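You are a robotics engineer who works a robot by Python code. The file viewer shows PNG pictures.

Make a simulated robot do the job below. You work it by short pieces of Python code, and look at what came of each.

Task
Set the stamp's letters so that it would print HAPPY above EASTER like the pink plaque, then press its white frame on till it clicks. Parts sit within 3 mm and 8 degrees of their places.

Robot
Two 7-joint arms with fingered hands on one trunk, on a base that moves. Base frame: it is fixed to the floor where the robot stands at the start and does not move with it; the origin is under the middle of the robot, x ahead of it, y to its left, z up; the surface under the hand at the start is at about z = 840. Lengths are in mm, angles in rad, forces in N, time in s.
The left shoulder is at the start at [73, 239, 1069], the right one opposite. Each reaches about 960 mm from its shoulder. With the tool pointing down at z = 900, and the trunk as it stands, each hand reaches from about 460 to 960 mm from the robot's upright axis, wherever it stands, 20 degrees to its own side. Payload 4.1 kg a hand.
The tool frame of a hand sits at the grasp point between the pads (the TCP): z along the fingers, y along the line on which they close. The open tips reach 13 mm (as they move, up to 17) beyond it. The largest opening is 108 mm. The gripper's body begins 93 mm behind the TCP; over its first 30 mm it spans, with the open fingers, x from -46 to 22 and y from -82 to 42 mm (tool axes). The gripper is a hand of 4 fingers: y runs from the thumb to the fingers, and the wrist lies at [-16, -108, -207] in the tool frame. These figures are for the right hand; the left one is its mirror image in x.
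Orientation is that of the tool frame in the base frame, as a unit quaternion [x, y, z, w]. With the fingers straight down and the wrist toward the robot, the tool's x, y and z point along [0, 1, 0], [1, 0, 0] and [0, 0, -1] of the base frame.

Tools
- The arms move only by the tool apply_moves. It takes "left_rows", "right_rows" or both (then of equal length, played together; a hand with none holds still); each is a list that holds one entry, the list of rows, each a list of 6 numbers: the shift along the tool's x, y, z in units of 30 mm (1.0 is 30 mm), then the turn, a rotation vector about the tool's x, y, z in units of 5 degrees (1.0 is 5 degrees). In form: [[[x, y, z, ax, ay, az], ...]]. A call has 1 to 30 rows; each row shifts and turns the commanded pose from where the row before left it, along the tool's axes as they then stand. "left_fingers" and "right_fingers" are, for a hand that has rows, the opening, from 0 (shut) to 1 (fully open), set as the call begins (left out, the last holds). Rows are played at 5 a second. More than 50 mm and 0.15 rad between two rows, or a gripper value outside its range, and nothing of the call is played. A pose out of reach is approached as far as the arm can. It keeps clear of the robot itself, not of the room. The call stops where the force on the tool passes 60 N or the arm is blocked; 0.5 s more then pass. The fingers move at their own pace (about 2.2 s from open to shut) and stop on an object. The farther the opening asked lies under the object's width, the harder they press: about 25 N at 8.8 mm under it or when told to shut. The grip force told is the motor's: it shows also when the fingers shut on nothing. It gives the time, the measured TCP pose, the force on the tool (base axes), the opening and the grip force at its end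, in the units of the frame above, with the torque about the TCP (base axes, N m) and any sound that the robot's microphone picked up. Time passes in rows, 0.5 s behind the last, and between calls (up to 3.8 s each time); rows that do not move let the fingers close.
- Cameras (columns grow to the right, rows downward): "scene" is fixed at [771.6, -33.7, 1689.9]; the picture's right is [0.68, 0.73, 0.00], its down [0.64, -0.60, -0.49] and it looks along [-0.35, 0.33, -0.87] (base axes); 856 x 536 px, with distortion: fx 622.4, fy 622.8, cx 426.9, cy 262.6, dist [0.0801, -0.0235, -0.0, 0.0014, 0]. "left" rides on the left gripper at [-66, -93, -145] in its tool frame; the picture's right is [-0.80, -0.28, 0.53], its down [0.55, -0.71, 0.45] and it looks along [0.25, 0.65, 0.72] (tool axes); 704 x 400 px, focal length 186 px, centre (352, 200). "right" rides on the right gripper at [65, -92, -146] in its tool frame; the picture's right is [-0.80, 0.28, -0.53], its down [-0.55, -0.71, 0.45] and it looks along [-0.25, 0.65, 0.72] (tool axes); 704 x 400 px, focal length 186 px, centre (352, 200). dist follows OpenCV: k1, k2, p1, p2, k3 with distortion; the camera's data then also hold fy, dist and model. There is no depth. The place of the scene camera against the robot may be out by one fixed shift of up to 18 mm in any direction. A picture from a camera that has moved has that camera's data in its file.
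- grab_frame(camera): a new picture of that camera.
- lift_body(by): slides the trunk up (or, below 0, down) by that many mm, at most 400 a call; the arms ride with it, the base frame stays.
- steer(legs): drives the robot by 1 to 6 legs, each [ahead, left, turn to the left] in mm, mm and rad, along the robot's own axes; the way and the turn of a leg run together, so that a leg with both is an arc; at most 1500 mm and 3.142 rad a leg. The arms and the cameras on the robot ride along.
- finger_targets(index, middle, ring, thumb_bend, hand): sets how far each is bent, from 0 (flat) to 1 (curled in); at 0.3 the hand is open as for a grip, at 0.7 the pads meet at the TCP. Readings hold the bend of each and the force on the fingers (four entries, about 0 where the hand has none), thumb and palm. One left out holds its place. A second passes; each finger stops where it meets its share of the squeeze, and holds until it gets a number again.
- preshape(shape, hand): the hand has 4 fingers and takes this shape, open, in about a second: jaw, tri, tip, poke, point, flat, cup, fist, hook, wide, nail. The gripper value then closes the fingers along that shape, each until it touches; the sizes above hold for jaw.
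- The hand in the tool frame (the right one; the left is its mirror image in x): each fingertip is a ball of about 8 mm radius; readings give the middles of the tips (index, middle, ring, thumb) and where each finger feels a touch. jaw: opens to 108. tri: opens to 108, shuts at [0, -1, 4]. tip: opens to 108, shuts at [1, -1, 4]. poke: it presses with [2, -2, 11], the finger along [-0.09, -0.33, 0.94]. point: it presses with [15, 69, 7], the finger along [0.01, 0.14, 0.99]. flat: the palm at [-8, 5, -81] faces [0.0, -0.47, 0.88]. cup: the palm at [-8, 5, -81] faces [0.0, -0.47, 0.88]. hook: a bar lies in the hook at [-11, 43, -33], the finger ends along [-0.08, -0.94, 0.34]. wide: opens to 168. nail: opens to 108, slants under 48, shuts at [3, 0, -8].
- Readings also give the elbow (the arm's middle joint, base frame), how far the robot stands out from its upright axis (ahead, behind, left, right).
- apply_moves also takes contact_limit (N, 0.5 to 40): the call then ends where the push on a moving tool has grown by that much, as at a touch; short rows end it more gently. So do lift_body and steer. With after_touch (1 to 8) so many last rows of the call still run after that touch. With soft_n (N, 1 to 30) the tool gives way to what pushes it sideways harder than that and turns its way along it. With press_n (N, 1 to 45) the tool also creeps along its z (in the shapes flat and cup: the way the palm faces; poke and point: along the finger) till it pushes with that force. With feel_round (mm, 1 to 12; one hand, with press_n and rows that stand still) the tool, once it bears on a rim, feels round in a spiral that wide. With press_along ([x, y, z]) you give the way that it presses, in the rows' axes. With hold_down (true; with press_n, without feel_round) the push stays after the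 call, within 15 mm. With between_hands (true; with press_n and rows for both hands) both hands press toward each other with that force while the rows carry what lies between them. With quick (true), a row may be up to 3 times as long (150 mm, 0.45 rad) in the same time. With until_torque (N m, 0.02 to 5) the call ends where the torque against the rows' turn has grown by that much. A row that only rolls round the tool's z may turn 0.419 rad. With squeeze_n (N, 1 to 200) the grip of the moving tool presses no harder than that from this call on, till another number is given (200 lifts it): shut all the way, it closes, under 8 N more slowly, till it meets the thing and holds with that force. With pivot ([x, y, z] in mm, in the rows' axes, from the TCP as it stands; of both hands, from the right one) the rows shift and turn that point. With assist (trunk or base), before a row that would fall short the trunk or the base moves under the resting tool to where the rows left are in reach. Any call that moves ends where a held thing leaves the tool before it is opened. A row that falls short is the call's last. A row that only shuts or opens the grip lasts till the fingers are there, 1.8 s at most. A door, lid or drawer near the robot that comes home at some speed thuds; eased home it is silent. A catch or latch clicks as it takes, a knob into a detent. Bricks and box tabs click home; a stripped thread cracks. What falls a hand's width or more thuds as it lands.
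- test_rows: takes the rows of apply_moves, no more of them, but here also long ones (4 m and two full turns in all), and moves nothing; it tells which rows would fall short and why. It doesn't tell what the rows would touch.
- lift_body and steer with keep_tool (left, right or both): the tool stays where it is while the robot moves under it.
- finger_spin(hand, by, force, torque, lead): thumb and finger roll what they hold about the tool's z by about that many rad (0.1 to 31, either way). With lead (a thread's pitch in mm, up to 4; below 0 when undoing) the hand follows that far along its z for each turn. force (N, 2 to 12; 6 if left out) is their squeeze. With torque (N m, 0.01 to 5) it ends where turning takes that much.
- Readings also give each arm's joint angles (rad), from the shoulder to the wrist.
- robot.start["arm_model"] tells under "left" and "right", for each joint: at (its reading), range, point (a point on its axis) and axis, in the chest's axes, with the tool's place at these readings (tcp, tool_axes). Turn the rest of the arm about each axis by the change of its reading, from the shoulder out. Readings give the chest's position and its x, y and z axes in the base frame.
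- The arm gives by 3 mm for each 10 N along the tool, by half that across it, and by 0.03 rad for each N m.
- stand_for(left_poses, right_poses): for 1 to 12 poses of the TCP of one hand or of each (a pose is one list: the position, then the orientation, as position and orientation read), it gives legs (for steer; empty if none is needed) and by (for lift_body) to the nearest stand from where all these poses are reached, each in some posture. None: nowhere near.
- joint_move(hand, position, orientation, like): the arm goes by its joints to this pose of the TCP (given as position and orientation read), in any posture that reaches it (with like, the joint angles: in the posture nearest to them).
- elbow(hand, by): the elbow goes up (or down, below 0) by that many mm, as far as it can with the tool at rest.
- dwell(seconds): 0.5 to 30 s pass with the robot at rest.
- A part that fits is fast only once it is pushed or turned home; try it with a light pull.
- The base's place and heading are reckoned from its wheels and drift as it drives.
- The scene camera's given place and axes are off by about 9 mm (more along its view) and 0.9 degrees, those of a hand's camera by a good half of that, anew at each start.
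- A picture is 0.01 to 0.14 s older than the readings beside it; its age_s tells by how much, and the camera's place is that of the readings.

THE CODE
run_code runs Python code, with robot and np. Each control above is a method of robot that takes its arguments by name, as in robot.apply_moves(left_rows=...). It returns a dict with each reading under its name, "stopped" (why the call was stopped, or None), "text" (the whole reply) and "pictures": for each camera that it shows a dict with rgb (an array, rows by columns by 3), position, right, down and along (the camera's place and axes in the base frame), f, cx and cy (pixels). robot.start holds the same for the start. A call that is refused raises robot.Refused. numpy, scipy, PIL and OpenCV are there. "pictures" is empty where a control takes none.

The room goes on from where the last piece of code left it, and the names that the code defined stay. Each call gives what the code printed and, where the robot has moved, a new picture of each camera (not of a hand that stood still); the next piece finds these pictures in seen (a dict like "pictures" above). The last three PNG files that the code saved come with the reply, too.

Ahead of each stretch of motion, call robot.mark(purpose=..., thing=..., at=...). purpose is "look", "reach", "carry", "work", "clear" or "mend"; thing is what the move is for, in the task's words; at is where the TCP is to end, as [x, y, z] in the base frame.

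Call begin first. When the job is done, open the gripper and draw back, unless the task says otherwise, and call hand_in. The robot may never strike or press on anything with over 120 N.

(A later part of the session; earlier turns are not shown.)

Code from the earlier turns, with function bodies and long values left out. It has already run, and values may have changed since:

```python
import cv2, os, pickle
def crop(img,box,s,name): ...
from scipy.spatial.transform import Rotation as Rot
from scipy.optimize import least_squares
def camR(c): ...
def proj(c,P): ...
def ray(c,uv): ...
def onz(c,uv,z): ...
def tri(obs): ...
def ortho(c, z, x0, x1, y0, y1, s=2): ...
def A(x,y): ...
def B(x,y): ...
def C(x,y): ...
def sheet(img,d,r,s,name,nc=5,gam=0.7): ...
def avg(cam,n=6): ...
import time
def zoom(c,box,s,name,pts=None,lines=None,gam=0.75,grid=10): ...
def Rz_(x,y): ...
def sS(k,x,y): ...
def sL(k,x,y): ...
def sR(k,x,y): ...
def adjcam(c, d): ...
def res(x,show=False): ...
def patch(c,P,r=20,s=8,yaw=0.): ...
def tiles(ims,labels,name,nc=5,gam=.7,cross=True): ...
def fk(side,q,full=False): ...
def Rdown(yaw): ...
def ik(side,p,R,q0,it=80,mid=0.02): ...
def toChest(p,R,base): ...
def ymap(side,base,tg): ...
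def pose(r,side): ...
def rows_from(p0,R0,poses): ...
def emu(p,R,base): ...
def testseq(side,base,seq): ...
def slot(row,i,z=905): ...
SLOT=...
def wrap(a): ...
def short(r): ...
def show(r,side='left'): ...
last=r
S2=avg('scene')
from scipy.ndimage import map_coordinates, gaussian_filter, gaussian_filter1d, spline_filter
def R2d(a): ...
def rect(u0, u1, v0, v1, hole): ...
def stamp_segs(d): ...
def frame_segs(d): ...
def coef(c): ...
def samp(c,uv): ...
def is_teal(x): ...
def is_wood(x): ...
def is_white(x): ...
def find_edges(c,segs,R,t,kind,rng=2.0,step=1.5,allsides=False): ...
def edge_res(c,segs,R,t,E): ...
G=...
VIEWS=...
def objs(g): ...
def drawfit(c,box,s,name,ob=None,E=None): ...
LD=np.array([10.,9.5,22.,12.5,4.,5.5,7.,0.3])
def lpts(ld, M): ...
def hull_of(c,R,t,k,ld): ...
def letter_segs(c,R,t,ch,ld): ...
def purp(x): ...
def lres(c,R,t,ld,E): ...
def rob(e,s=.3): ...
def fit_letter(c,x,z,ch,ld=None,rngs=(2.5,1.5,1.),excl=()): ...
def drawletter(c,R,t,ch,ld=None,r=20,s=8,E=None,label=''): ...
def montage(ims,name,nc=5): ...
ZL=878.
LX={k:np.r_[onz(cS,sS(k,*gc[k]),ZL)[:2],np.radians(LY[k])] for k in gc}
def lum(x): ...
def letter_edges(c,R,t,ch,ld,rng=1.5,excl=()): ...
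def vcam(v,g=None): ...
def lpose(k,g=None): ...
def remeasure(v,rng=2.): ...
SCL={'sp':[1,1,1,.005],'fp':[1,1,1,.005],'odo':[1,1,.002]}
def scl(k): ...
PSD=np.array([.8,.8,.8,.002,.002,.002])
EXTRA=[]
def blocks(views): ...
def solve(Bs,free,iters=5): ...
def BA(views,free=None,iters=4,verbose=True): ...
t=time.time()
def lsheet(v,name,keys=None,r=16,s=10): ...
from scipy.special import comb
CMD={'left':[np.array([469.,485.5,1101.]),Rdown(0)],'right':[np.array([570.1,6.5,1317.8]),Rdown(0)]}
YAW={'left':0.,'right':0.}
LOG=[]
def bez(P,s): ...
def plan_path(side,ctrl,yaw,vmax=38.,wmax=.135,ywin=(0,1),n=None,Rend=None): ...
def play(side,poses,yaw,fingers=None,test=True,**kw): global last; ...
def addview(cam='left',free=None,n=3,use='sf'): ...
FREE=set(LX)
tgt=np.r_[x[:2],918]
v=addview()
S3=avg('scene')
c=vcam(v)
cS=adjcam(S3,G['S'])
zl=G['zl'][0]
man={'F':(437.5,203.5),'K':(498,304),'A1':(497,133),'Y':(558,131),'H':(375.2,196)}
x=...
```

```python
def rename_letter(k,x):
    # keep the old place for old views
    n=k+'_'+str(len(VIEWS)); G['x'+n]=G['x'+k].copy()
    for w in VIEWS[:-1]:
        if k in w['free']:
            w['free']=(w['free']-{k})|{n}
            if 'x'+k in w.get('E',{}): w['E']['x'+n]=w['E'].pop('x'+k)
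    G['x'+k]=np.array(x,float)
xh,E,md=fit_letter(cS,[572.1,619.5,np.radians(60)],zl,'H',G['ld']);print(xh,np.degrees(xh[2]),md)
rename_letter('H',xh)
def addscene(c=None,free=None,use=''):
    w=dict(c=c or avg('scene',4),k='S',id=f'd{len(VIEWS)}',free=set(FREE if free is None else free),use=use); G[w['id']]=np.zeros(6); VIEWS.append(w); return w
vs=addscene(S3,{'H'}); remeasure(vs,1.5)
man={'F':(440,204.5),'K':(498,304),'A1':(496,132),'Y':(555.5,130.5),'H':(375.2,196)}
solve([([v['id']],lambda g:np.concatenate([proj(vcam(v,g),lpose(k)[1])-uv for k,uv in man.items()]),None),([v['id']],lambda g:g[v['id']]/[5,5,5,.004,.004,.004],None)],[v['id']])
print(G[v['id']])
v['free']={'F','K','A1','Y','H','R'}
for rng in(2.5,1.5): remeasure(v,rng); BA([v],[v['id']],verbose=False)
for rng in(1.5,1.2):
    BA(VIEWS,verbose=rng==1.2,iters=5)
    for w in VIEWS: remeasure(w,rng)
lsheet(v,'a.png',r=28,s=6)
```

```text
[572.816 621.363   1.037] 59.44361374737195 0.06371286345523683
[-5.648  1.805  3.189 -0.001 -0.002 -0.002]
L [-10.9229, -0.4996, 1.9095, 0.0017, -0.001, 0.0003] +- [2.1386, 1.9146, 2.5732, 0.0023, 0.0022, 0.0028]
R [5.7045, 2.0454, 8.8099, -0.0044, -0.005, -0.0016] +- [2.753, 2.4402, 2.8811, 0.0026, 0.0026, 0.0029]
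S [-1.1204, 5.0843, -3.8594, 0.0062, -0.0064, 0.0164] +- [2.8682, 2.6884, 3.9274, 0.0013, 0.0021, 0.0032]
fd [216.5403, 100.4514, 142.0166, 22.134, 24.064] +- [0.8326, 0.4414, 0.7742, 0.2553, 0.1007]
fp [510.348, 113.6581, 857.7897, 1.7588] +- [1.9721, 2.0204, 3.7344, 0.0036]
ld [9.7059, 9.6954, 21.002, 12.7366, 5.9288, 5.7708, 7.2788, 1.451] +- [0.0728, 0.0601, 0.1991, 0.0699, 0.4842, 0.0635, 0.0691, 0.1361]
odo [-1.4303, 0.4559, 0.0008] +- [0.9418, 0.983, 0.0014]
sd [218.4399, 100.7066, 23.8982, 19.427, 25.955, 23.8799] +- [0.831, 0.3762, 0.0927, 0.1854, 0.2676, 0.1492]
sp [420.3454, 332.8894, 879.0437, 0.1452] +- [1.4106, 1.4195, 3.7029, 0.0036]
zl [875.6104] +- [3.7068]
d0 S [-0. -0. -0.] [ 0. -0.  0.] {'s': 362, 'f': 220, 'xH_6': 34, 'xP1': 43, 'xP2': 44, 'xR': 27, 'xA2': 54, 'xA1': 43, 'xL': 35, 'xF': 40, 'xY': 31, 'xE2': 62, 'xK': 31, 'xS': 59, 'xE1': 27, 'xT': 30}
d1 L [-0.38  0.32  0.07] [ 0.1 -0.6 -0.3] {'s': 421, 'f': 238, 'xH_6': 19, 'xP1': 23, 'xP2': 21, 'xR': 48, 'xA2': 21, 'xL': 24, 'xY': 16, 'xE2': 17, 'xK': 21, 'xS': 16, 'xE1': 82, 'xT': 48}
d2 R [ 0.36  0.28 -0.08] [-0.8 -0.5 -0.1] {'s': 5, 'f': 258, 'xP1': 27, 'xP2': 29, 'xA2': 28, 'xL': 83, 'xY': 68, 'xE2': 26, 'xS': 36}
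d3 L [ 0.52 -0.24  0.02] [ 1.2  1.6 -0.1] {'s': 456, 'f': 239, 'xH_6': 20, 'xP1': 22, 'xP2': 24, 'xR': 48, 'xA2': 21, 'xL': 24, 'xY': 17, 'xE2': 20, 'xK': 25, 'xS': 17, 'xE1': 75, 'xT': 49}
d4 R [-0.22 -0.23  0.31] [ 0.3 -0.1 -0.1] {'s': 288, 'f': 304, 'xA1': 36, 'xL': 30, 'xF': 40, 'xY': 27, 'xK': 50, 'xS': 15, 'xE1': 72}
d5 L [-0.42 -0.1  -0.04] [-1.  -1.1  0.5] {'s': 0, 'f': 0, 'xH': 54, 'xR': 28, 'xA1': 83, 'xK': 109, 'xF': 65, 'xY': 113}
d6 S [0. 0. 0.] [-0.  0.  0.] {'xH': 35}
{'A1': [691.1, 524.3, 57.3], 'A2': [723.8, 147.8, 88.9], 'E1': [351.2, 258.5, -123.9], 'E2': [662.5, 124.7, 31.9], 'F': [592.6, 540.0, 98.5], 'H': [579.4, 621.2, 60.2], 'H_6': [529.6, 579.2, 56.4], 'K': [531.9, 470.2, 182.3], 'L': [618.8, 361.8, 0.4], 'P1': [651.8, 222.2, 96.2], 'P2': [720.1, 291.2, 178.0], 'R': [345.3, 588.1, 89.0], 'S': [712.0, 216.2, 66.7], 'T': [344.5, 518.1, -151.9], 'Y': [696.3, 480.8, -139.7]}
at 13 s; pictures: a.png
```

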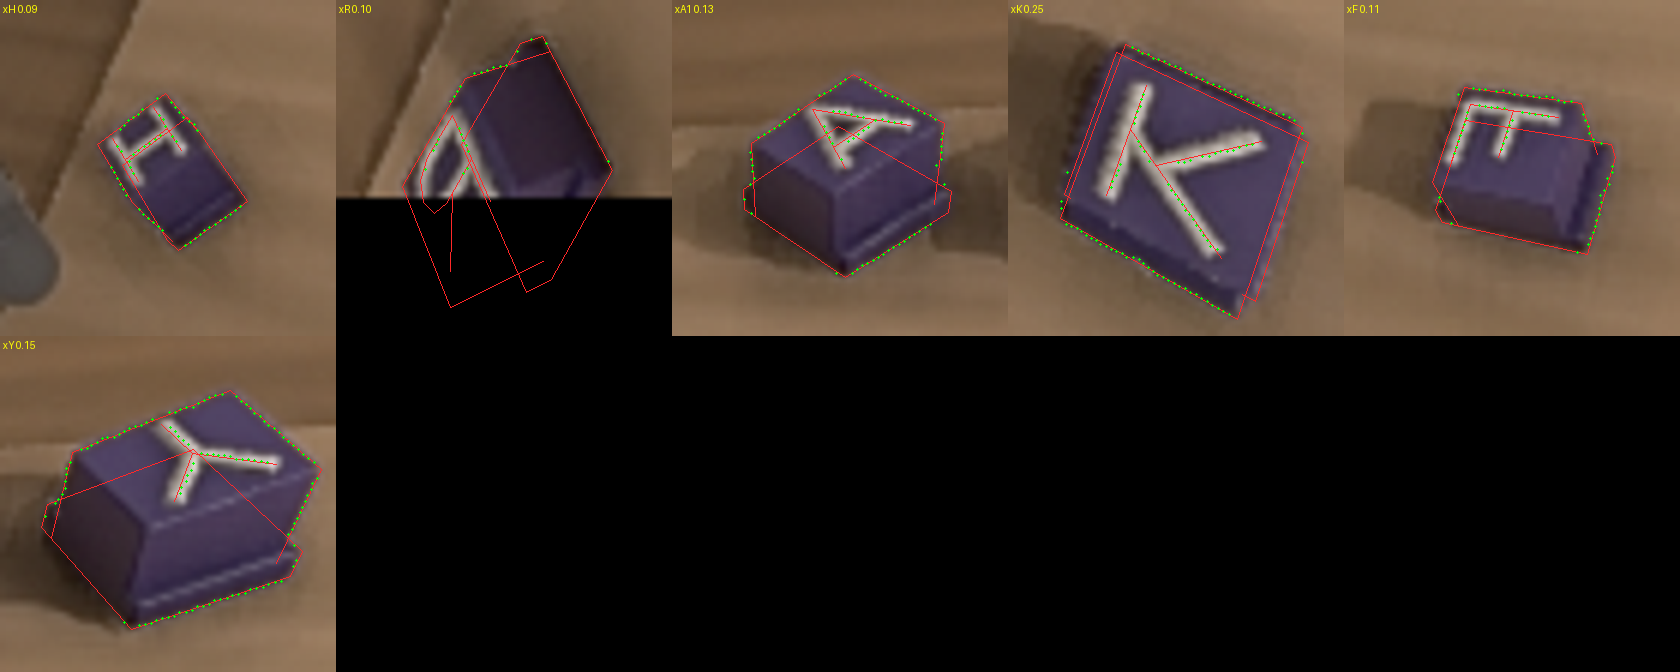

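```python
p,R=pose(last,'left'); c0=v['c']
print('cam in tool',R.T@(c0['position']-p),(camR(c0)@R).ravel()); print('cam in cmd',CMD['left'][1].T@(c0['position']-CMD['left'][0]),(camR(c0)@CMD['left'][1]).ravel())
MP=np.array([-66,-93,-145.]); MR=np.array([[-0.7975,-0.2825,0.533],[0.549,-0.706,0.447],[0.25,0.649,0.7185]]); u_,s_,vt_=np.linalg.svd(MR);MR=u_@vt_
def toolcam(rgb=None):
    return dict(position=MP.copy(),right=MR[0],down=MR[1],along=MR[2],f=185.8,cx=352.,cy=200.,rgb=rgb)
def tool_of(c):
    R=camR(c).T@MR; return c['position']-R@MP,R
print('tool by cam',tool_of(c0)[0],'read',p)
def circ(c,uv,r,a0,a1):
    x=np.array([*uv,r],float); ts=np.arange(-2,2.01,.2)
    for it in range(3):
        a=np.radians(np.linspace(a0,a1,25)); n=np.c_[np.cos(a),np.sin(a)]
        pr=samp(c,x[:2]+(x[2]+ts)[None,:,None]*n[:,None]); g=np.linalg.norm(gaussian_filter1d(pr,1.5,axis=1,order=1),axis=2)
        P=x[:2]+(x[2]+ts[g.argmax(1)])[:,None]*n
        x=least_squares(lambda y:np.linalg.norm(P-y[:2],axis=1)-y[2],x,loss='soft_l1',f_scale=.2).x
    return x
ci=circ(c0,(354,215.8),6.5,-30,140); print(ci)
tc=adjcam(toolcam(),G['L']); tip=np.array(last['left_fingertips'][0]); print('pred',proj(tc,tip),'dist',np.linalg.norm(tip-tc['position']))
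pt,Rt=tool_of(adjcam(c0,G[v['id']])); cS=vcam(vs)
P=[proj(cS,pt+Rt@np.array(last['left_fingertips'][i])) for i in(0,3)]; print(P)
cs1=circ(S3,(626.5,160.5),4.8,30,230);print(cs1)
zoom(S3,(575,135,655,180),16,'a.png',pts=P+[cs1[:2]]); zoom(c0,(325,190,395,290),12,'b.png',pts=[proj(tc,tip),ci[:2],proj(tc,last['left_fingertips'][3])])
```

```text
cam in tool [ -70.231  -92.541 -144.722] [-0.798 -0.283  0.533  0.549 -0.707  0.446  0.25   0.648  0.719]
cam in cmd [ -66.622  -94.847 -145.4  ] [-0.8   -0.284  0.529  0.548 -0.707  0.448  0.246  0.648  0.721]
tool by cam [523.138 576.83  917.957] read [519.5 578.9 918.3]
[353.735 216.05    6.689]
pred [355.655 217.438] dist 199.9341935954091
[array([625.682, 162.419]), array([591.34 , 166.858])]
[626.77  160.854   4.86 ]
at 13 s; pictures: a.png, b.png
```

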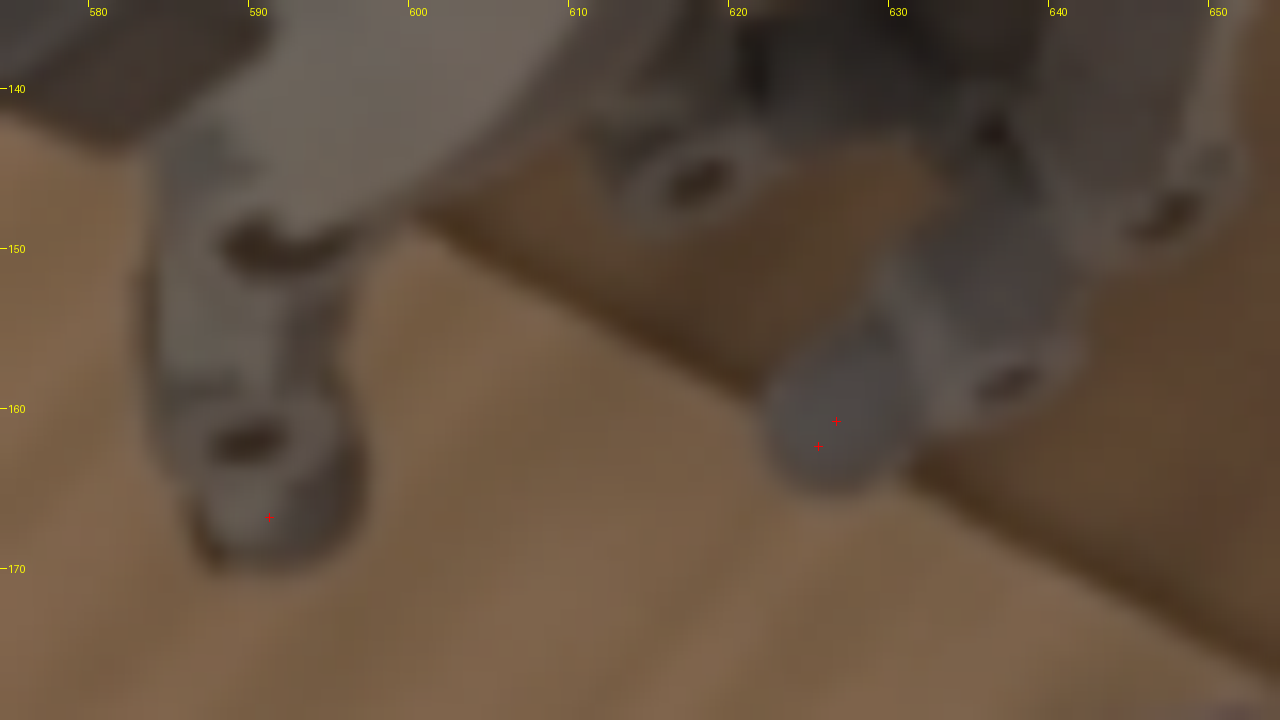

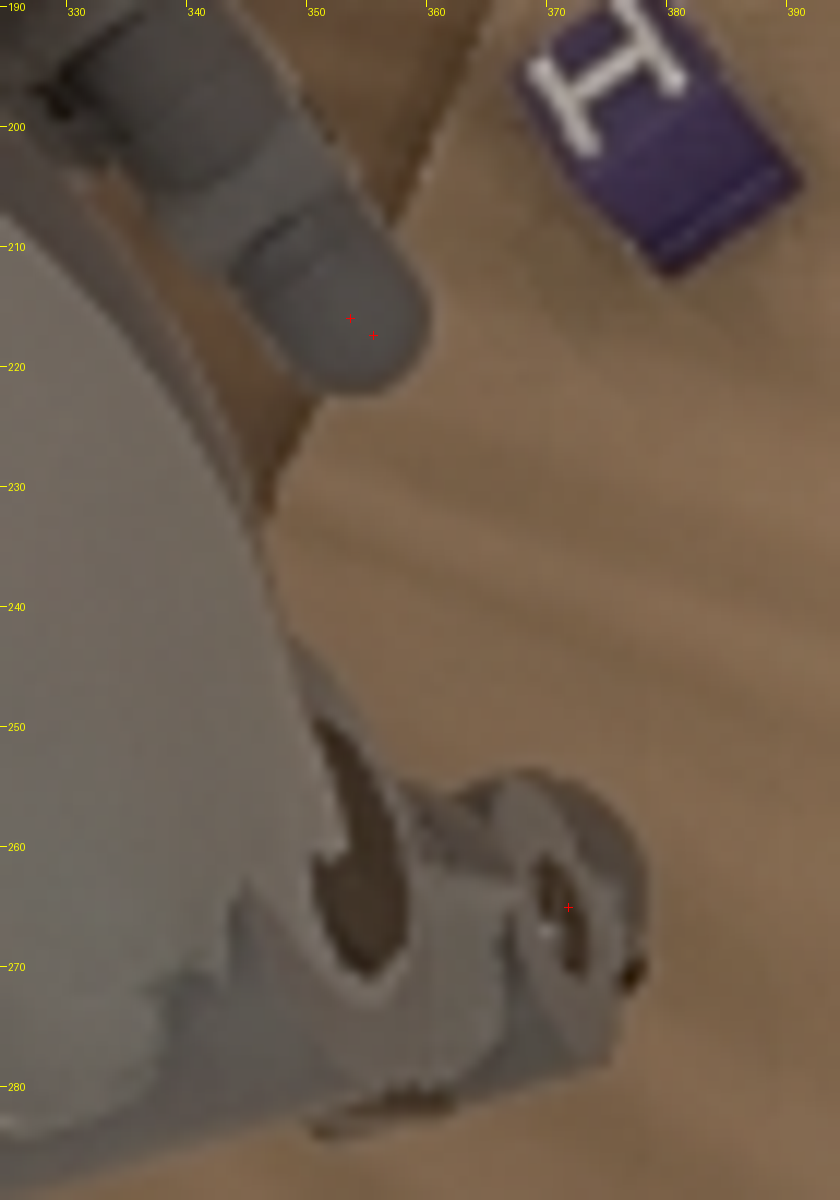

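```python
def vtool(v,g=None):
    g=g or G; return tool_of(adjcam(v['c'],g[v['id']]))
def add_tip_hand(tip,uv,sg=.4): EXTRA.append((['L'],lambda g,tip=np.array(tip),uv=np.array(uv):(proj(adjcam(toolcam(),g['L']),tip)-uv)/sg,None))
def add_tip_scene(v,tip,uv,sg=.4):
    def f(g,v=v,tip=np.array(tip),uv=np.array(uv)):
        p,R=vtool(v,g); return (proj(adjcam(S2,g['S']),p+R@tip)-uv)/sg
    EXTRA.append((['S',v['id']],f,None))
add_tip_hand(tip,ci[:2]); add_tip_scene(v,tip,cs1[:2])
PSD=np.array([1.,1,1,.0015,.0015,.0015])
BA(VIEWS,iters=5)
print(vtool(v)[0],CMD['left'][0])
```

```text
L [-8.8798, 1.2118, 3.3445, 0.002, -0.0008, 0.0006] +- [0.502, 0.5798, 1.5859, 0.0021, 0.002, 0.0027]
R [4.1708, 4.0666, 10.1719, -0.0047, -0.0047, -0.0013] +- [2.4152, 1.6392, 1.9746, 0.0025, 0.0025, 0.0028]
S [-2.0001, 6.2914, -1.3047, 0.0062, -0.0063, 0.0168] +- [2.7032, 1.8505, 3.4588, 0.0013, 0.0021, 0.0031]
fd [216.5507, 100.4571, 141.9932, 22.1221, 24.0624] +- [0.8821, 0.4645, 0.7943, 0.2552, 0.1055]
fp [509.6285, 113.1691, 854.961, 1.7583] +- [1.7096, 1.8119, 1.6605, 0.0036]
ld [9.7042, 9.6936, 21.0049, 12.7397, 5.9401, 5.7758, 7.2805, 1.4395] +- [0.074, 0.0614, 0.2006, 0.0715, 0.4868, 0.0642, 0.0698, 0.1362]
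odo [-1.1727, 0.2662, 0.0008] +- [0.9841, 1.0017, 0.0012]
sd [218.3783, 100.6908, 23.8936, 19.4168, 25.9488, 23.8732] +- [0.8851, 0.4014, 0.0986, 0.1876, 0.273, 0.1541]
sp [419.7467, 332.4194, 876.2689, 0.1447] +- [1.1309, 1.2051, 1.5964, 0.0035]
zl [872.8392] +- [1.6003]
d0 S [ 0. -0. -0.] [0. 0. 0.] {'s': 360, 'f': 219, 'xH_6': 34, 'xP1': 43, 'xP2': 44, 'xR': 26, 'xA2': 55, 'xA1': 42, 'xL': 35, 'xF': 40, 'xY': 31, 'xE2': 62, 'xK': 31, 'xS': 59, 'xE1': 27, 'xT': 29}
d1 L [-0.45  0.27  0.1 ] [-0.  -0.6 -0.3] {'s': 422, 'f': 238, 'xH_6': 20, 'xP1': 24, 'xP2': 21, 'xR': 48, 'xA2': 20, 'xL': 24, 'xY': 17, 'xE2': 16, 'xK': 21, 'xS': 16, 'xE1': 81, 'xT': 47}
d2 R [ 0.3   0.46 -0.1 ] [-0.6 -0.3  0. ] {'s': 5, 'f': 257, 'xP1': 27, 'xP2': 30, 'xA2': 27, 'xL': 84, 'xY': 69, 'xE2': 26, 'xS': 36}
d3 L [ 0.62 -0.56  0.07] [ 1.2  1.3 -0.1] {'s': 453, 'f': 239, 'xH_6': 20, 'xP1': 23, 'xP2': 23, 'xR': 48, 'xA2': 20, 'xL': 24, 'xY': 17, 'xE2': 21, 'xK': 24, 'xS': 16, 'xE1': 74, 'xT': 49}
d4 R [-0.13 -0.29  0.5 ] [ 0.3  0.  -0.1] {'s': 288, 'f': 304, 'xA1': 35, 'xL': 28, 'xF': 40, 'xY': 27, 'xK': 50, 'xS': 14, 'xE1': 72}
d5 L [-0.92  0.07  0.08] [-0.9 -1.   0.4] {'s': 0, 'f': 0, 'xH': 54, 'xR': 25, 'xA1': 83, 'xK': 108, 'xF': 65, 'xY': 113}
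d6 S [ 0.  0. -0.] [-0.  0.  0.] {'xH': 35}
{'A1': [690.6, 523.7, 57.4], 'A2': [723.1, 147.2, 88.9], 'E1': [350.6, 258.0, -123.9], 'E2': [661.8, 124.1, 31.9], 'F': [592.1, 539.4, 98.5], 'H': [579.0, 620.6, 60.1], 'H_6': [529.1, 578.6, 56.3], 'K': [531.4, 469.6, 182.4], 'L': [618.1, 361.2, 0.4], 'P1': [651.1, 221.6, 96.1], 'P2': [719.4, 290.6, 178.0], 'R': [344.8, 587.6, 89.0], 'S': [711.3, 215.6, 66.8], 'T': [344.0, 517.7, -152.0], 'Y': [695.8, 480.1, -139.7]}
[522.373 577.554 918.407] [523.15  579.264 918.   ]
at 13 s; pictures: none, as the robot has not moved
```

```python
def yaw_of(R): return np.arctan2(R[1,1],R[0,1])
def locate(v,rngs=(3,2,1.2)):
    for rng in rngs:
        remeasure(v,rng); BA([v],[v['id']],verbose=False,iters=4)
    p,R=vtool(v); v['cmd']=[CMD['left'][0].copy(),CMD['left'][1].copy()]
    print('tool',p.round(2),'tool-cmd',(p-CMD['left'][0]).round(2),'rot',(Rot.from_matrix(R@CMD['left'][1].T).as_rotvec()*1000).round(1),'d',G[v['id']][:3].round(2),(G[v['id']][3:]*1e3).round(1),{k:len(E) for k,E in v['E'].items()})
    return p,R
OFF=vtool(v)[0]-CMD['left'][0]
x=G['xH']; ZG=871.; tgt=np.r_[x[:2],ZG+24]-OFF
robot.mark(purpose='reach',thing='letter H',at=[float(x[0]),float(x[1]),ZG])
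r=play('left',plan_path('left',[tgt+[0,0,25],tgt],x[2],vmax=30),x[2])
v=addview(); p,R=locate(v); lsheet(v,'a.png',r=28,s=6)
xh,E,md=fit_letter(vcam(v),G['xH'],G['zl'][0],'H',G['ld']); print(xh-G['xH'],md,'in tool',R.T@(np.r_[xh[:2],G['zl']]-p))
```

```text
t 14.8 rows 5 stop None | cmd [579.8 622.3 894.6] read-cmd [-4.9  1.1  1.4] rot [-1.  4.  1.] F [-0.4, 0.2, 1.0] w 39.4 g 0.1
   {"left joints allow a turn about the tool's z of": [2.094, -1.396]}
   tips [-0.2, 26.9, 3.5] [1.7, -26.9, 3.5] q [0.424, 1.04, -0.471, 1.494, 0.476, -1.391, 1.41]
tool [577.83 621.43 895.68] tool-cmd [-1.92 -0.9   1.09] rot [-1.5  2.1  0.8] d [ 0.23  0.6  -0.58] [ 0.   0.8 -1.2] {'s': 0, 'f': 0, 'xH': 69, 'xA1': 119, 'xF': 93, 'xY': 218}
[0.062 0.056 0.003] 0.10668968396040185 in tool [-1.449  0.001 22.838]
at 15 s; pictures: scene, left, a.png
```

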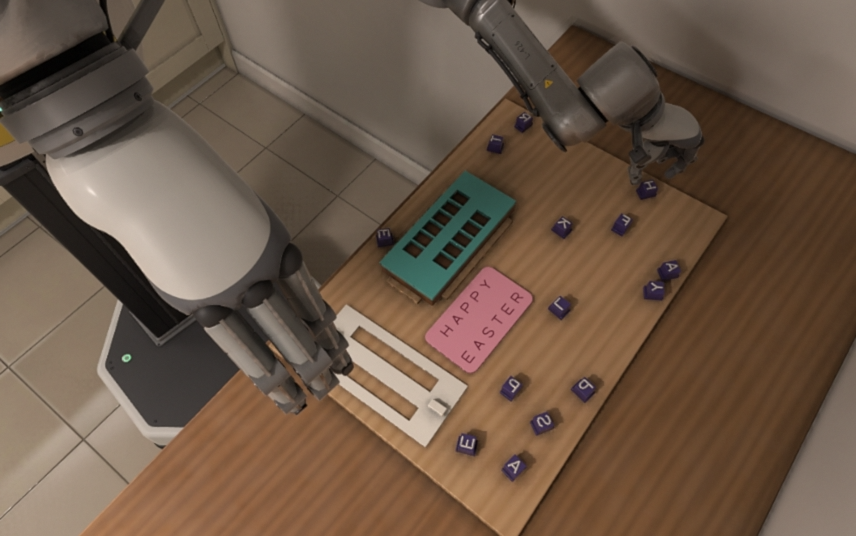

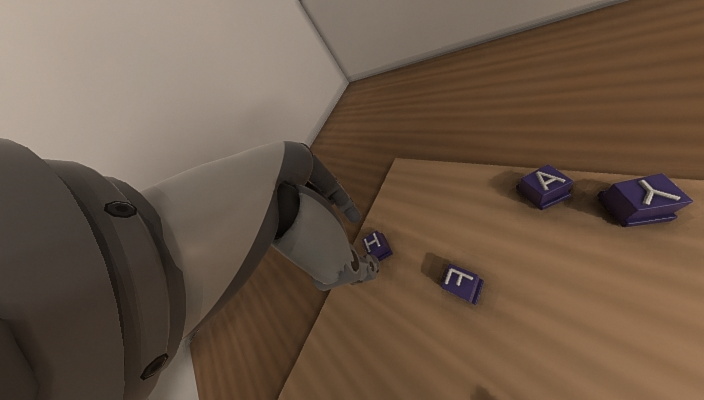

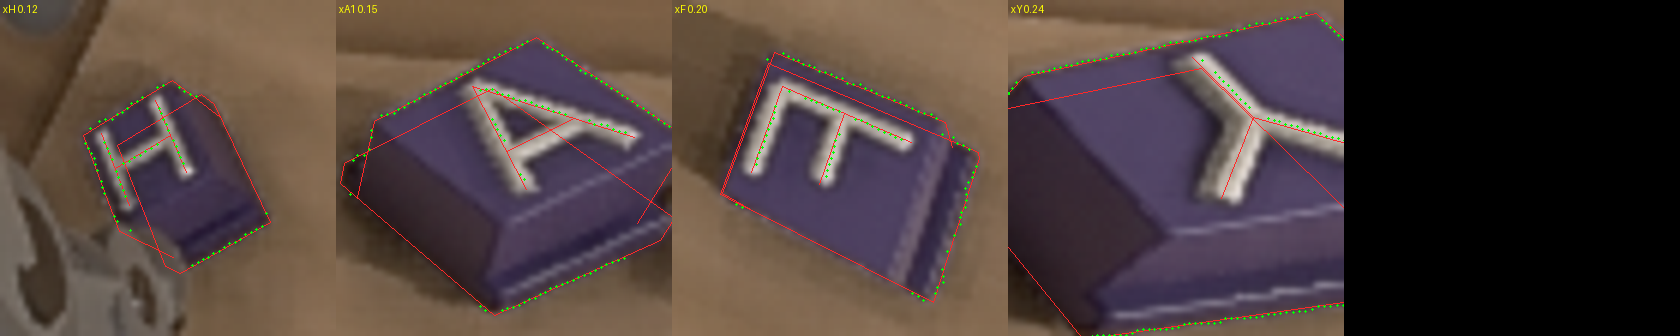

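```python
def hold(side,fingers=None,n=1,**kw):
    return play(side,[tuple(CMD[side])]*n,YAW[side],fingers=fingers,test=False,**kw)
def line(side,tgt,yaw=None,n=3,Rend=None):
    return plan_path(side,[tgt],YAW[side] if yaw is None else yaw,n=n,Rend=Rend)
OFF=p-CMD['left'][0]
tgt=np.r_[xh[:2],ZG]-OFF
r=play('left',line('left',tgt,xh[2]),xh[2],contact_limit=6)
if not r['stopped']:
    r=hold('left',0.,squeeze_n=8); show(r)
v=addview(free=FREE-{'H'}); p,R=locate(v)
zoom(v['c'],(335,200,405,290),12,'a.png'); zoom(avg('scene',3),(615,150,685,215),12,'b.png')
```

```text
t 16.3 rows 3 stop None | cmd [581.  621.6 869.9] read-cmd [-2.4 -0.5  1.6] rot [-1.  4. -4.] F [0.6, -0.8, -0.4] w 39.4 g 0.0
   {"left joints allow a turn about the tool's z of": [1.92, -1.396]}
   tips [-0.2, 26.9, 3.5] [1.7, -26.9, 3.5] q [0.421, 1.004, -0.49, 1.445, 0.443, -1.347, 1.419]
t 18.2 rows 1 stop None | cmd [581.  621.6 869.9] read-cmd [-2.5 -0.4  1.8] rot [-1.  4. -4.] F [-0.4, 0.1, -0.4] w 14.7 g 8.3
   {"left joints allow a turn about the tool's z of": [1.92, -1.396]}
   tips [-0.7, 12.7, 3.9] [1.2, -18.1, 2.4] q [0.419, 1.004, -0.49, 1.445, 0.443, -1.347, 1.417]
stopped: None t 18.2
  position [578.5, 621.2, 871.7]
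  orientation [0.258, 0.966, -0.001, -0.002]
  ft_force [-0.4, 0.1, -0.4]
  wrist_torque [0.01, -0.02, 0.02]
  gripper_width 14.7
  grip_force 8.3
  shape tip
  bend [0.65, 0.96, 0.98, 0.63]
  finger forces [7.9, 0.0, 0.1, 0.0, 8.0, 0.0]
  fingertips [[-0.7, 12.7, 3.9], [8.6, -4.9, -55.4], [27.7, -8.0, -64.8], [1.2, -18.1, 2.4]]
  joint angles [0.419, 1.004, -0.49, 1.445, 0.443, -1.347, 1.417]
  elbow [164.8, 543.4, 1088.4]
  {"left joints allow a turn about the tool's z of": [1.92, -1.396], 'robot x, y, heading': [-62.0, 1.4, 0.003], 'chest position': [-55.9, 2.9, 1267.7]}
tool [580.42 619.59 870.59] tool-cmd [-0.55 -1.98  0.67] rot [-2.   1.  -3.3] d [ 0.87 -0.76  0.38] [ 0.7 -0.2 -3. ] {'s': 0, 'f': 0, 'xA1': 140, 'xF': 120, 'xY': 181}
at 18 s; pictures: scene, left, a.png, b.png
```

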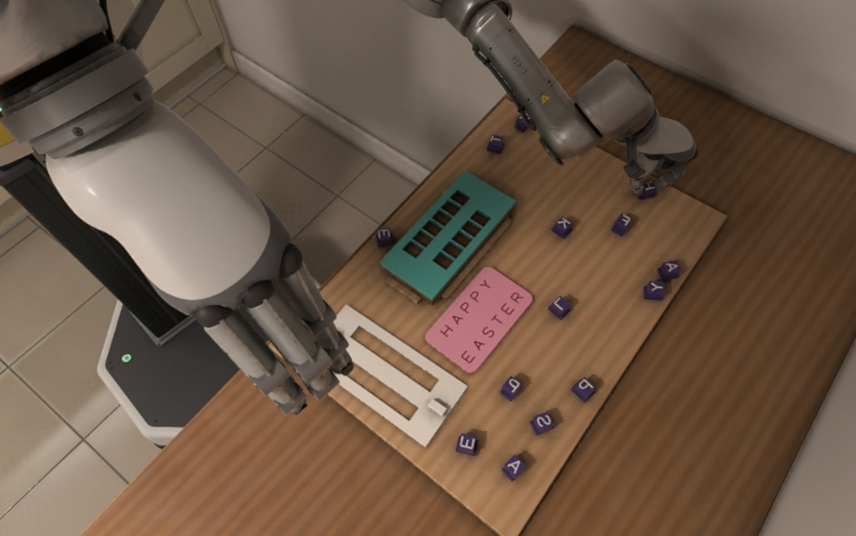

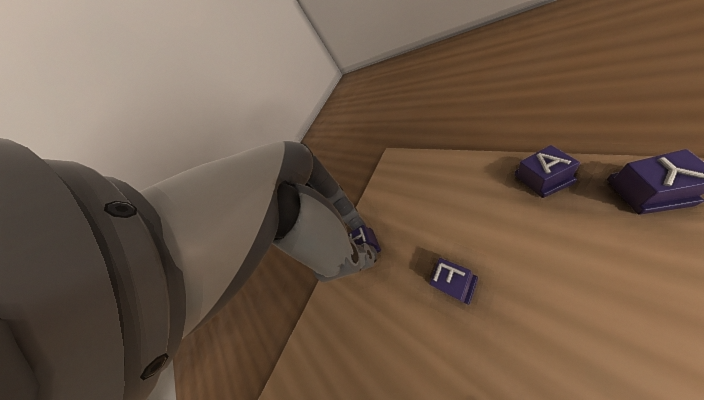

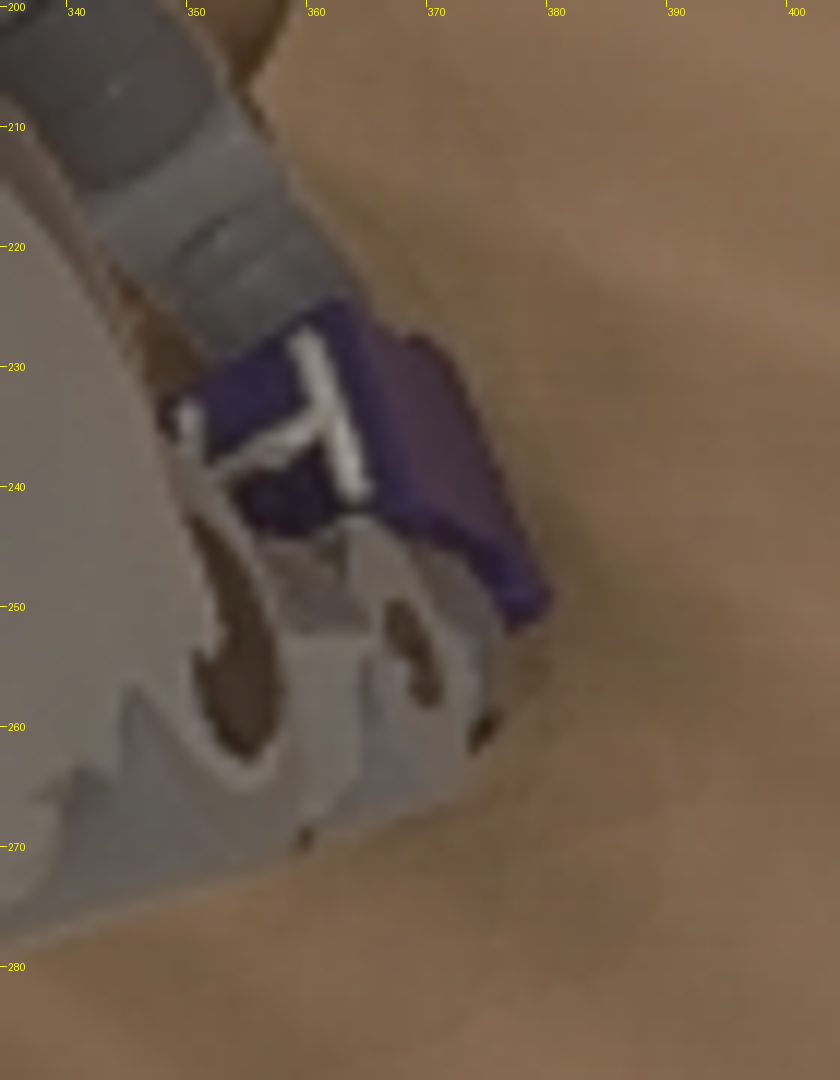

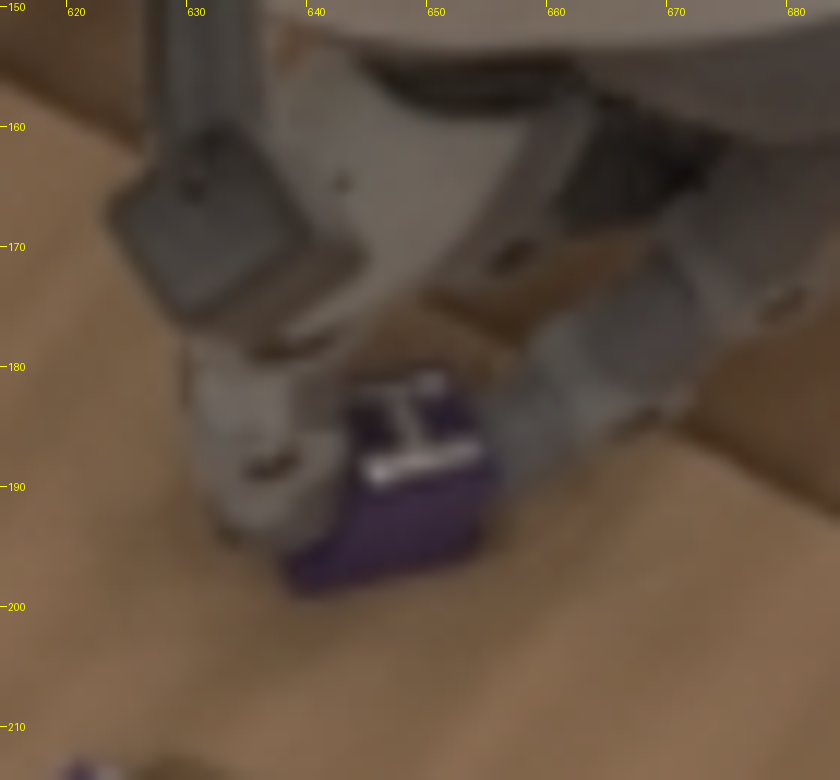

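```python
def pocket(k,g=None):
    g=g or G; row,i=SLOT[k]; n=5 if row==0 else 6; sd=g['sd']
    return R2d(g['sp'][3])@np.array([sd[5]*(1 if row==0 else -1),((n-1)/2-i)*sd[2],0])+g['sp'][:3]
FREE.discard('H')
pk=pocket('H'); ys=G['sp'][3]; print(pk)
tgt=pk+[0,0,28]-np.array([-1.2,-1.4,.8])-Rdown(ys)@[0,-1.5,0]
robot.mark(purpose='carry',thing='letter H',at=[float(pk[0]),float(pk[1]),890])
p0=CMD['left'][0]
r=play('left',plan_path('left',[p0+[0,0,70],p0+[0,0,80],tgt+[0,0,65],tgt+[0,0,55],tgt],ys,ywin=(.15,.9),vmax=34),ys)
v=addview(); p,R=locate(v); vs=addscene(use='s')
zoom(v['c'],(320,195,440,315),9,'a.png'); zoom(vs['c'],(400,200,490,290),12,'b.png')
```

```text
[450.26  288.573 876.269]
t 21.7 rows 15 stop None | cmd [452.9 290.2 903.5] read-cmd [-3.8 -1.9  3.6] rot [-1. -2. -0.] F [0.1, -0.1, 0.2] w 13.7 g 8.3
   {"left joints allow a turn about the tool's z of": [4.538, -0.698]}
   tips [-0.7, 12.7, 3.9] [1.2, -18.1, 2.4] q [0.267, 0.995, -0.726, 2.351, 0.288, -1.466, 1.241]
tool [451.46 287.38 904.74] tool-cmd [-1.49 -2.81  1.27] rot [-4.6  0.4 -2.1] d [0.07 0.08 0.68] [-0.3  1.  -1.2] {'s': 390, 'f': 309, 'xP1': 22, 'xP2': 22, 'xA2': 28, 'xE2': 44, 'xS': 33, 'xE1': 99, 'xT': 21}
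at 22 s; pictures: scene, left, a.png, b.png
```

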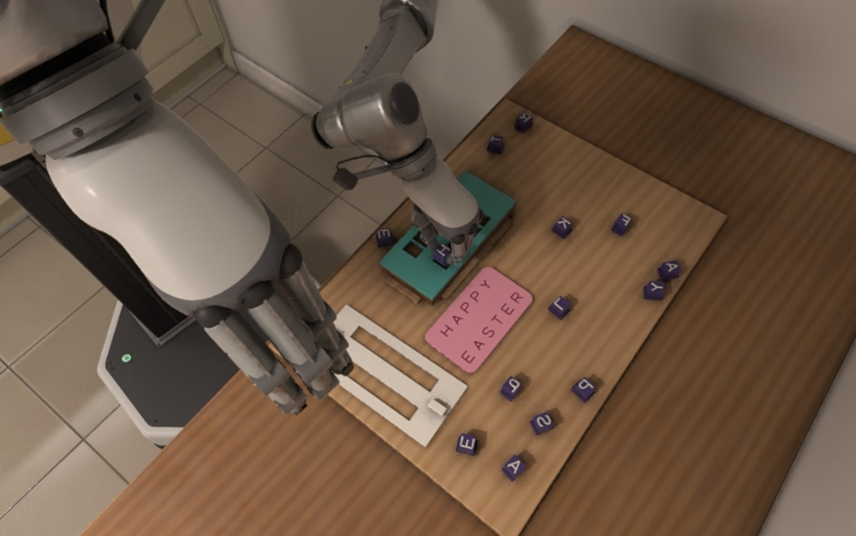

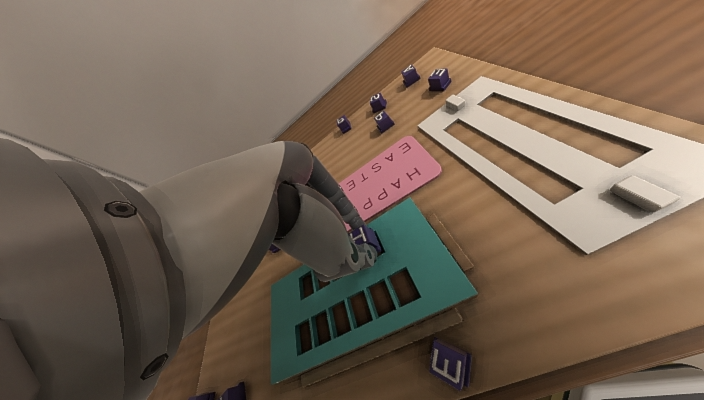

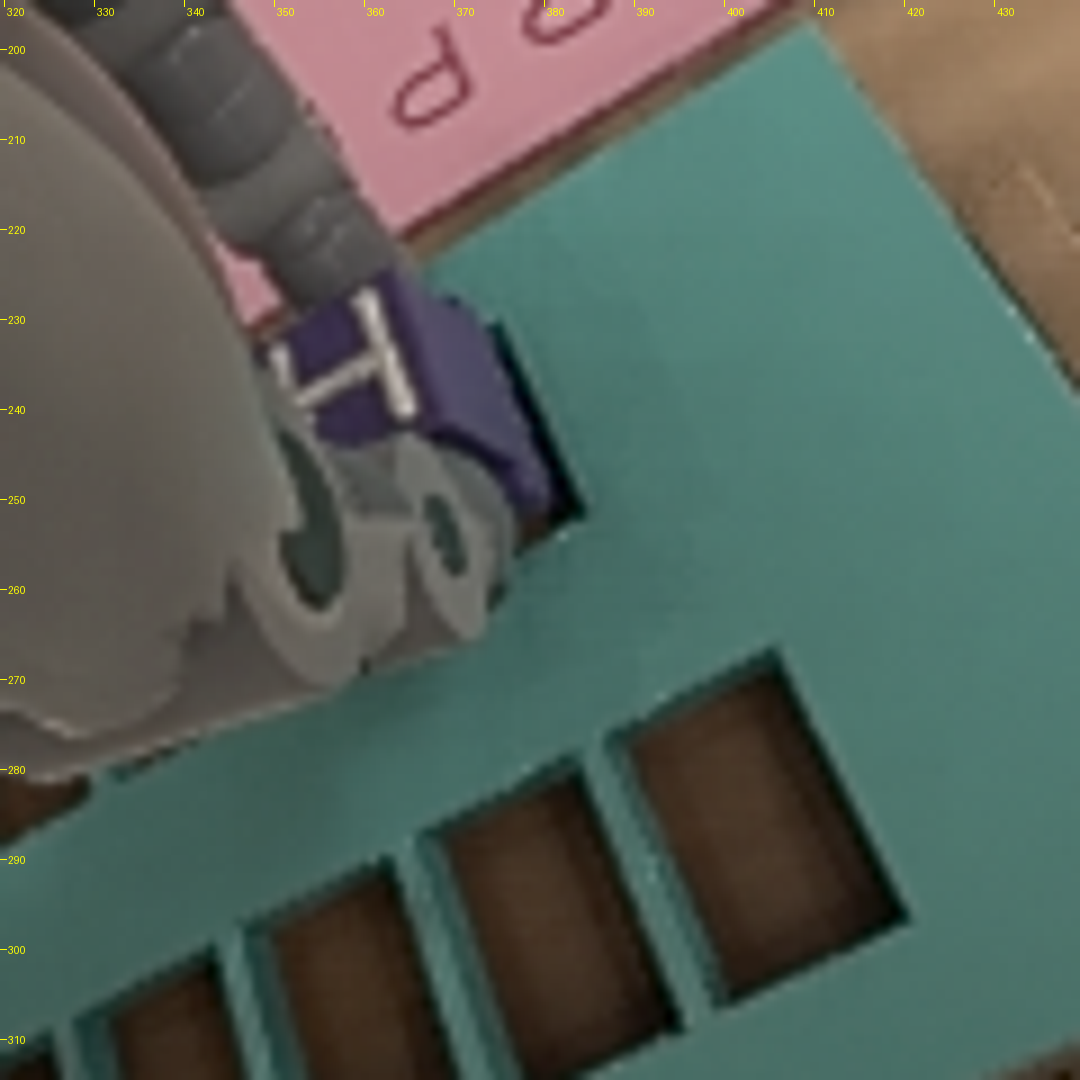

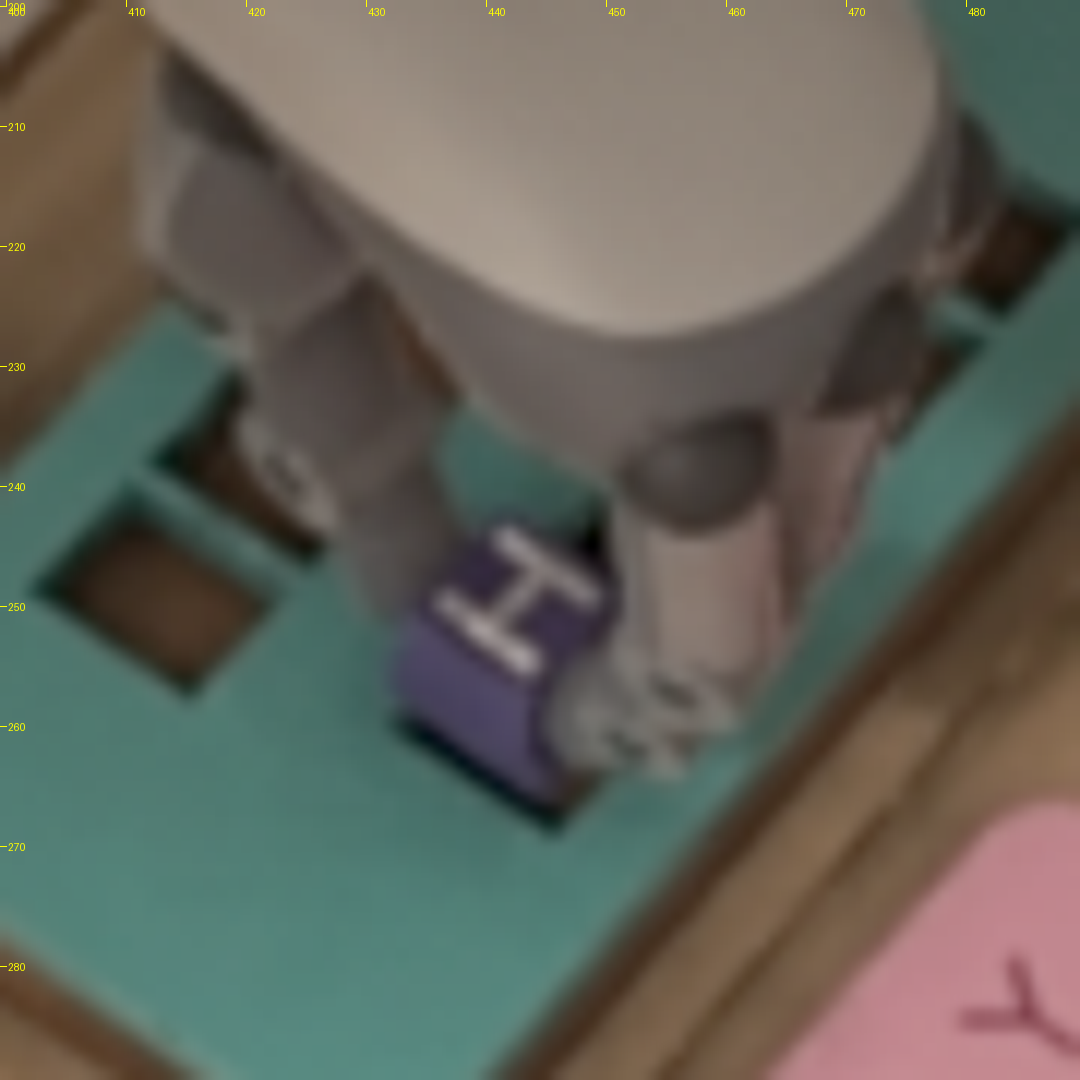

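```python
for k in 'SLR': G['b'+k]=np.zeros(4)
def ebias(segs,E,b):
    h=np.array([s[3] for s in segs])[E[:,0].astype(int)]; return np.where(h,b[0],b[1])
_SS=stamp_segs(G['sd'])
def blocks(views):
    Bs=[]
    for v in views:
        bk='b'+v['k']; ck=[v['k'],v['id'],bk]+(['odo'] if v.get('old') else [])
        for k,E in v.get('E',{}).items():
            if len(E)==0: continue
            if k=='s': Bs.append((ck+['sp','sd'],lambda g,v=v,E=E,bk=bk:(edge_res(vcam(v,g),stamp_segs(g['sd']),R2d(g['sp'][3]),g['sp'][:3],E)+ebias(_SS,E,g[bk]))/.25,.4))
            elif k=='f': Bs.append((ck+['fp','fd'],lambda g,v=v,E=E,bk=bk:(edge_res(vcam(v,g),frame_segs(g['fd']),R2d(g['fp'][3]),g['fp'][:3],E)+g[bk][2])/.25,.4))
            else: Bs.append((ck+[k,'zl','ld'],lambda g,v=v,E=E,k=k,bk=bk:(lres(vcam(v,g),*lpose(k[1:],g),g['ld'],E)+g[bk][3]*(E[:,0]<2))/.3,.4))
        Bs.append(([v['id']],lambda g,v=v:g[v['id']]/(PSD*(1e-3 if v['k']=='S' else 1)),None))
    Bs+=[(['S'],lambda g:g['S']/[8,8,12,.011,.011,.011],None),(['L'],lambda g:g['L']/[5,5,5,.006,.006,.006],None),(['R'],lambda g:g['R']/[5,5,5,.006,.006,.006],None),(['odo'],lambda g:g['odo']/[2,2,.003],None)]
    Bs+=[(['b'+k],lambda g,k=k:g['b'+k]/.2,None) for k in 'SLR']
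    return Bs+EXTRA
vs['free']=set();remeasure(vs,1.5)
BA(VIEWS,iters=3,verbose=False)
for w in VIEWS: remeasure(w,1.3)
BA(VIEWS,iters=4)
drawfit(vcam(v),(260,180,490,390),7,'a.png')
```

```text
L [-9.0512, 1.1333, 2.9187, 0.0016, 0.0, -0.0] +- [0.4346, 0.4982, 1.4361, 0.0018, 0.0016, 0.0021]
R [3.5463, 3.844, 8.6606, -0.0049, -0.0027, -0.0019] +- [1.8923, 1.5071, 1.9528, 0.0023, 0.0025, 0.0024]
S [2.202, 5.1085, -2.5951, 0.0061, -0.0111, 0.0191] +- [2.3966, 1.638, 2.4595, 0.0014, 0.0019, 0.0025]
bL [-0.2202, -0.0681, -0.0008, -0.013] +- [0.1298, 0.1103, 0.1273, 0.0516]
bR [0.0234, 0.023, -0.0922, -0.0469] +- [0.122, 0.1, 0.0916, 0.0537]
bS [0.251, 0.2746, 0.0003, 0.0199] +- [0.1006, 0.083, 0.1338, 0.0559]
fd [217.0513, 100.9874, 141.8637, 21.5588, 24.0618] +- [0.6833, 0.4796, 0.452, 0.3482, 0.0712]
fp [509.0086, 113.2439, 855.5469, 1.758] +- [1.3743, 1.2654, 1.294, 0.0028]
ld [9.8422, 9.6806, 21.1312, 12.7115, 5.8366, 5.7343, 7.2313, 1.8185] +- [0.0565, 0.0523, 0.192, 0.0658, 0.2984, 0.0565, 0.0653, 0.0914]
odo [-1.1264, 0.4082, 0.0008] +- [0.9455, 0.9628, 0.0012]
sd [217.2753, 100.5804, 23.851, 19.5697, 26.083, 24.0201] +- [0.5841, 0.332, 0.0623, 0.3443, 0.29, 0.0837]
sp [419.3744, 332.2261, 877.7777, 0.1445] +- [0.8837, 0.8988, 1.2449, 0.0028]
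zl [873.3015] +- [1.2426]
d0 S [-0.  0. -0.] [-0. -0.  0.] {'s': 363, 'f': 217, 'xH_6': 34, 'xP1': 42, 'xP2': 44, 'xR': 27, 'xA2': 55, 'xA1': 42, 'xL': 32, 'xF': 40, 'xY': 30, 'xE2': 62, 'xK': 33, 'xS': 59, 'xE1': 29, 'xT': 31}
d1 L [-0.62  0.3   0.03] [-0.1 -0.6 -0.2] {'s': 427, 'f': 238, 'xH_6': 20, 'xP1': 24, 'xP2': 21, 'xR': 49, 'xA2': 21, 'xL': 24, 'xY': 16, 'xE2': 17, 'xK': 21, 'xS': 16, 'xE1': 83, 'xT': 47}
d2 R [ 0.37  0.5  -0.02] [-0.6 -0.1 -0.1] {'s': 5, 'f': 259, 'xP1': 27, 'xP2': 30, 'xA2': 28, 'xL': 85, 'xY': 68, 'xE2': 27, 'xS': 37}
d3 L [ 0.42 -0.5   0.03] [1.2 1.2 0.2] {'s': 452, 'f': 239, 'xH_6': 20, 'xP1': 22, 'xP2': 23, 'xR': 49, 'xA2': 21, 'xL': 24, 'xY': 17, 'xE2': 22, 'xK': 25, 'xS': 15, 'xE1': 76, 'xT': 49}
d4 R [-0.22 -0.35  0.37] [ 0.3 -0.  -0. ] {'s': 286, 'f': 304, 'xA1': 38, 'xL': 29, 'xF': 40, 'xY': 27, 'xK': 49, 'xS': 14, 'xE1': 70}
d5 L [-1.24  0.21  0.02] [-0.9 -1.1  1.7] {'s': 0, 'f': 0, 'xH': 53, 'xR': 28, 'xA1': 82, 'xK': 108, 'xF': 65, 'xY': 111}
d6 S [ 0. -0. -0.] [ 0.  0. -0.] {'xH': 36}
d7 L [-0.04  0.77 -0.57] [0.1 0.7 0.2] {'s': 0, 'f': 0, 'xH': 69, 'xA1': 120, 'xF': 96, 'xY': 215}
d8 L [ 0.57 -0.65  0.36] [ 0.1 -0.2 -1.8] {'s': 0, 'f': 0, 'xA1': 140, 'xF': 118, 'xY': 191}
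d9 L [ 0.11 -0.01  0.28] [-0.3 -0.2 -0.1] {'s': 400, 'f': 309, 'xP1': 22, 'xP2': 22, 'xR': 14, 'xA2': 28, 'xE2': 48, 'xS': 33, 'xE1': 98, 'xT': 21}
d10 S [ 0. -0.  0.] [ 0.  0. -0.] {'s': 220}
{'A1': [690.1, 523.4, 57.4], 'A2': [722.6, 147.4, 88.4], 'E1': [350.2, 258.0, -123.5], 'E2': [661.3, 124.2, 31.9], 'F': [591.7, 539.2, 98.8], 'H': [578.7, 620.3, 60.2], 'H_6': [528.7, 578.3, 56.1], 'K': [530.9, 469.5, 182.0], 'L': [617.6, 361.3, 0.4], 'P1': [650.6, 221.8, 95.9], 'P2': [718.9, 290.6, 178.1], 'R': [344.3, 587.5, 89.4], 'S': [710.8, 215.8, 67.0], 'T': [343.5, 517.6, -152.3], 'Y': [695.2, 479.9, -139.8]}
at 22 s; pictures: a.png
```

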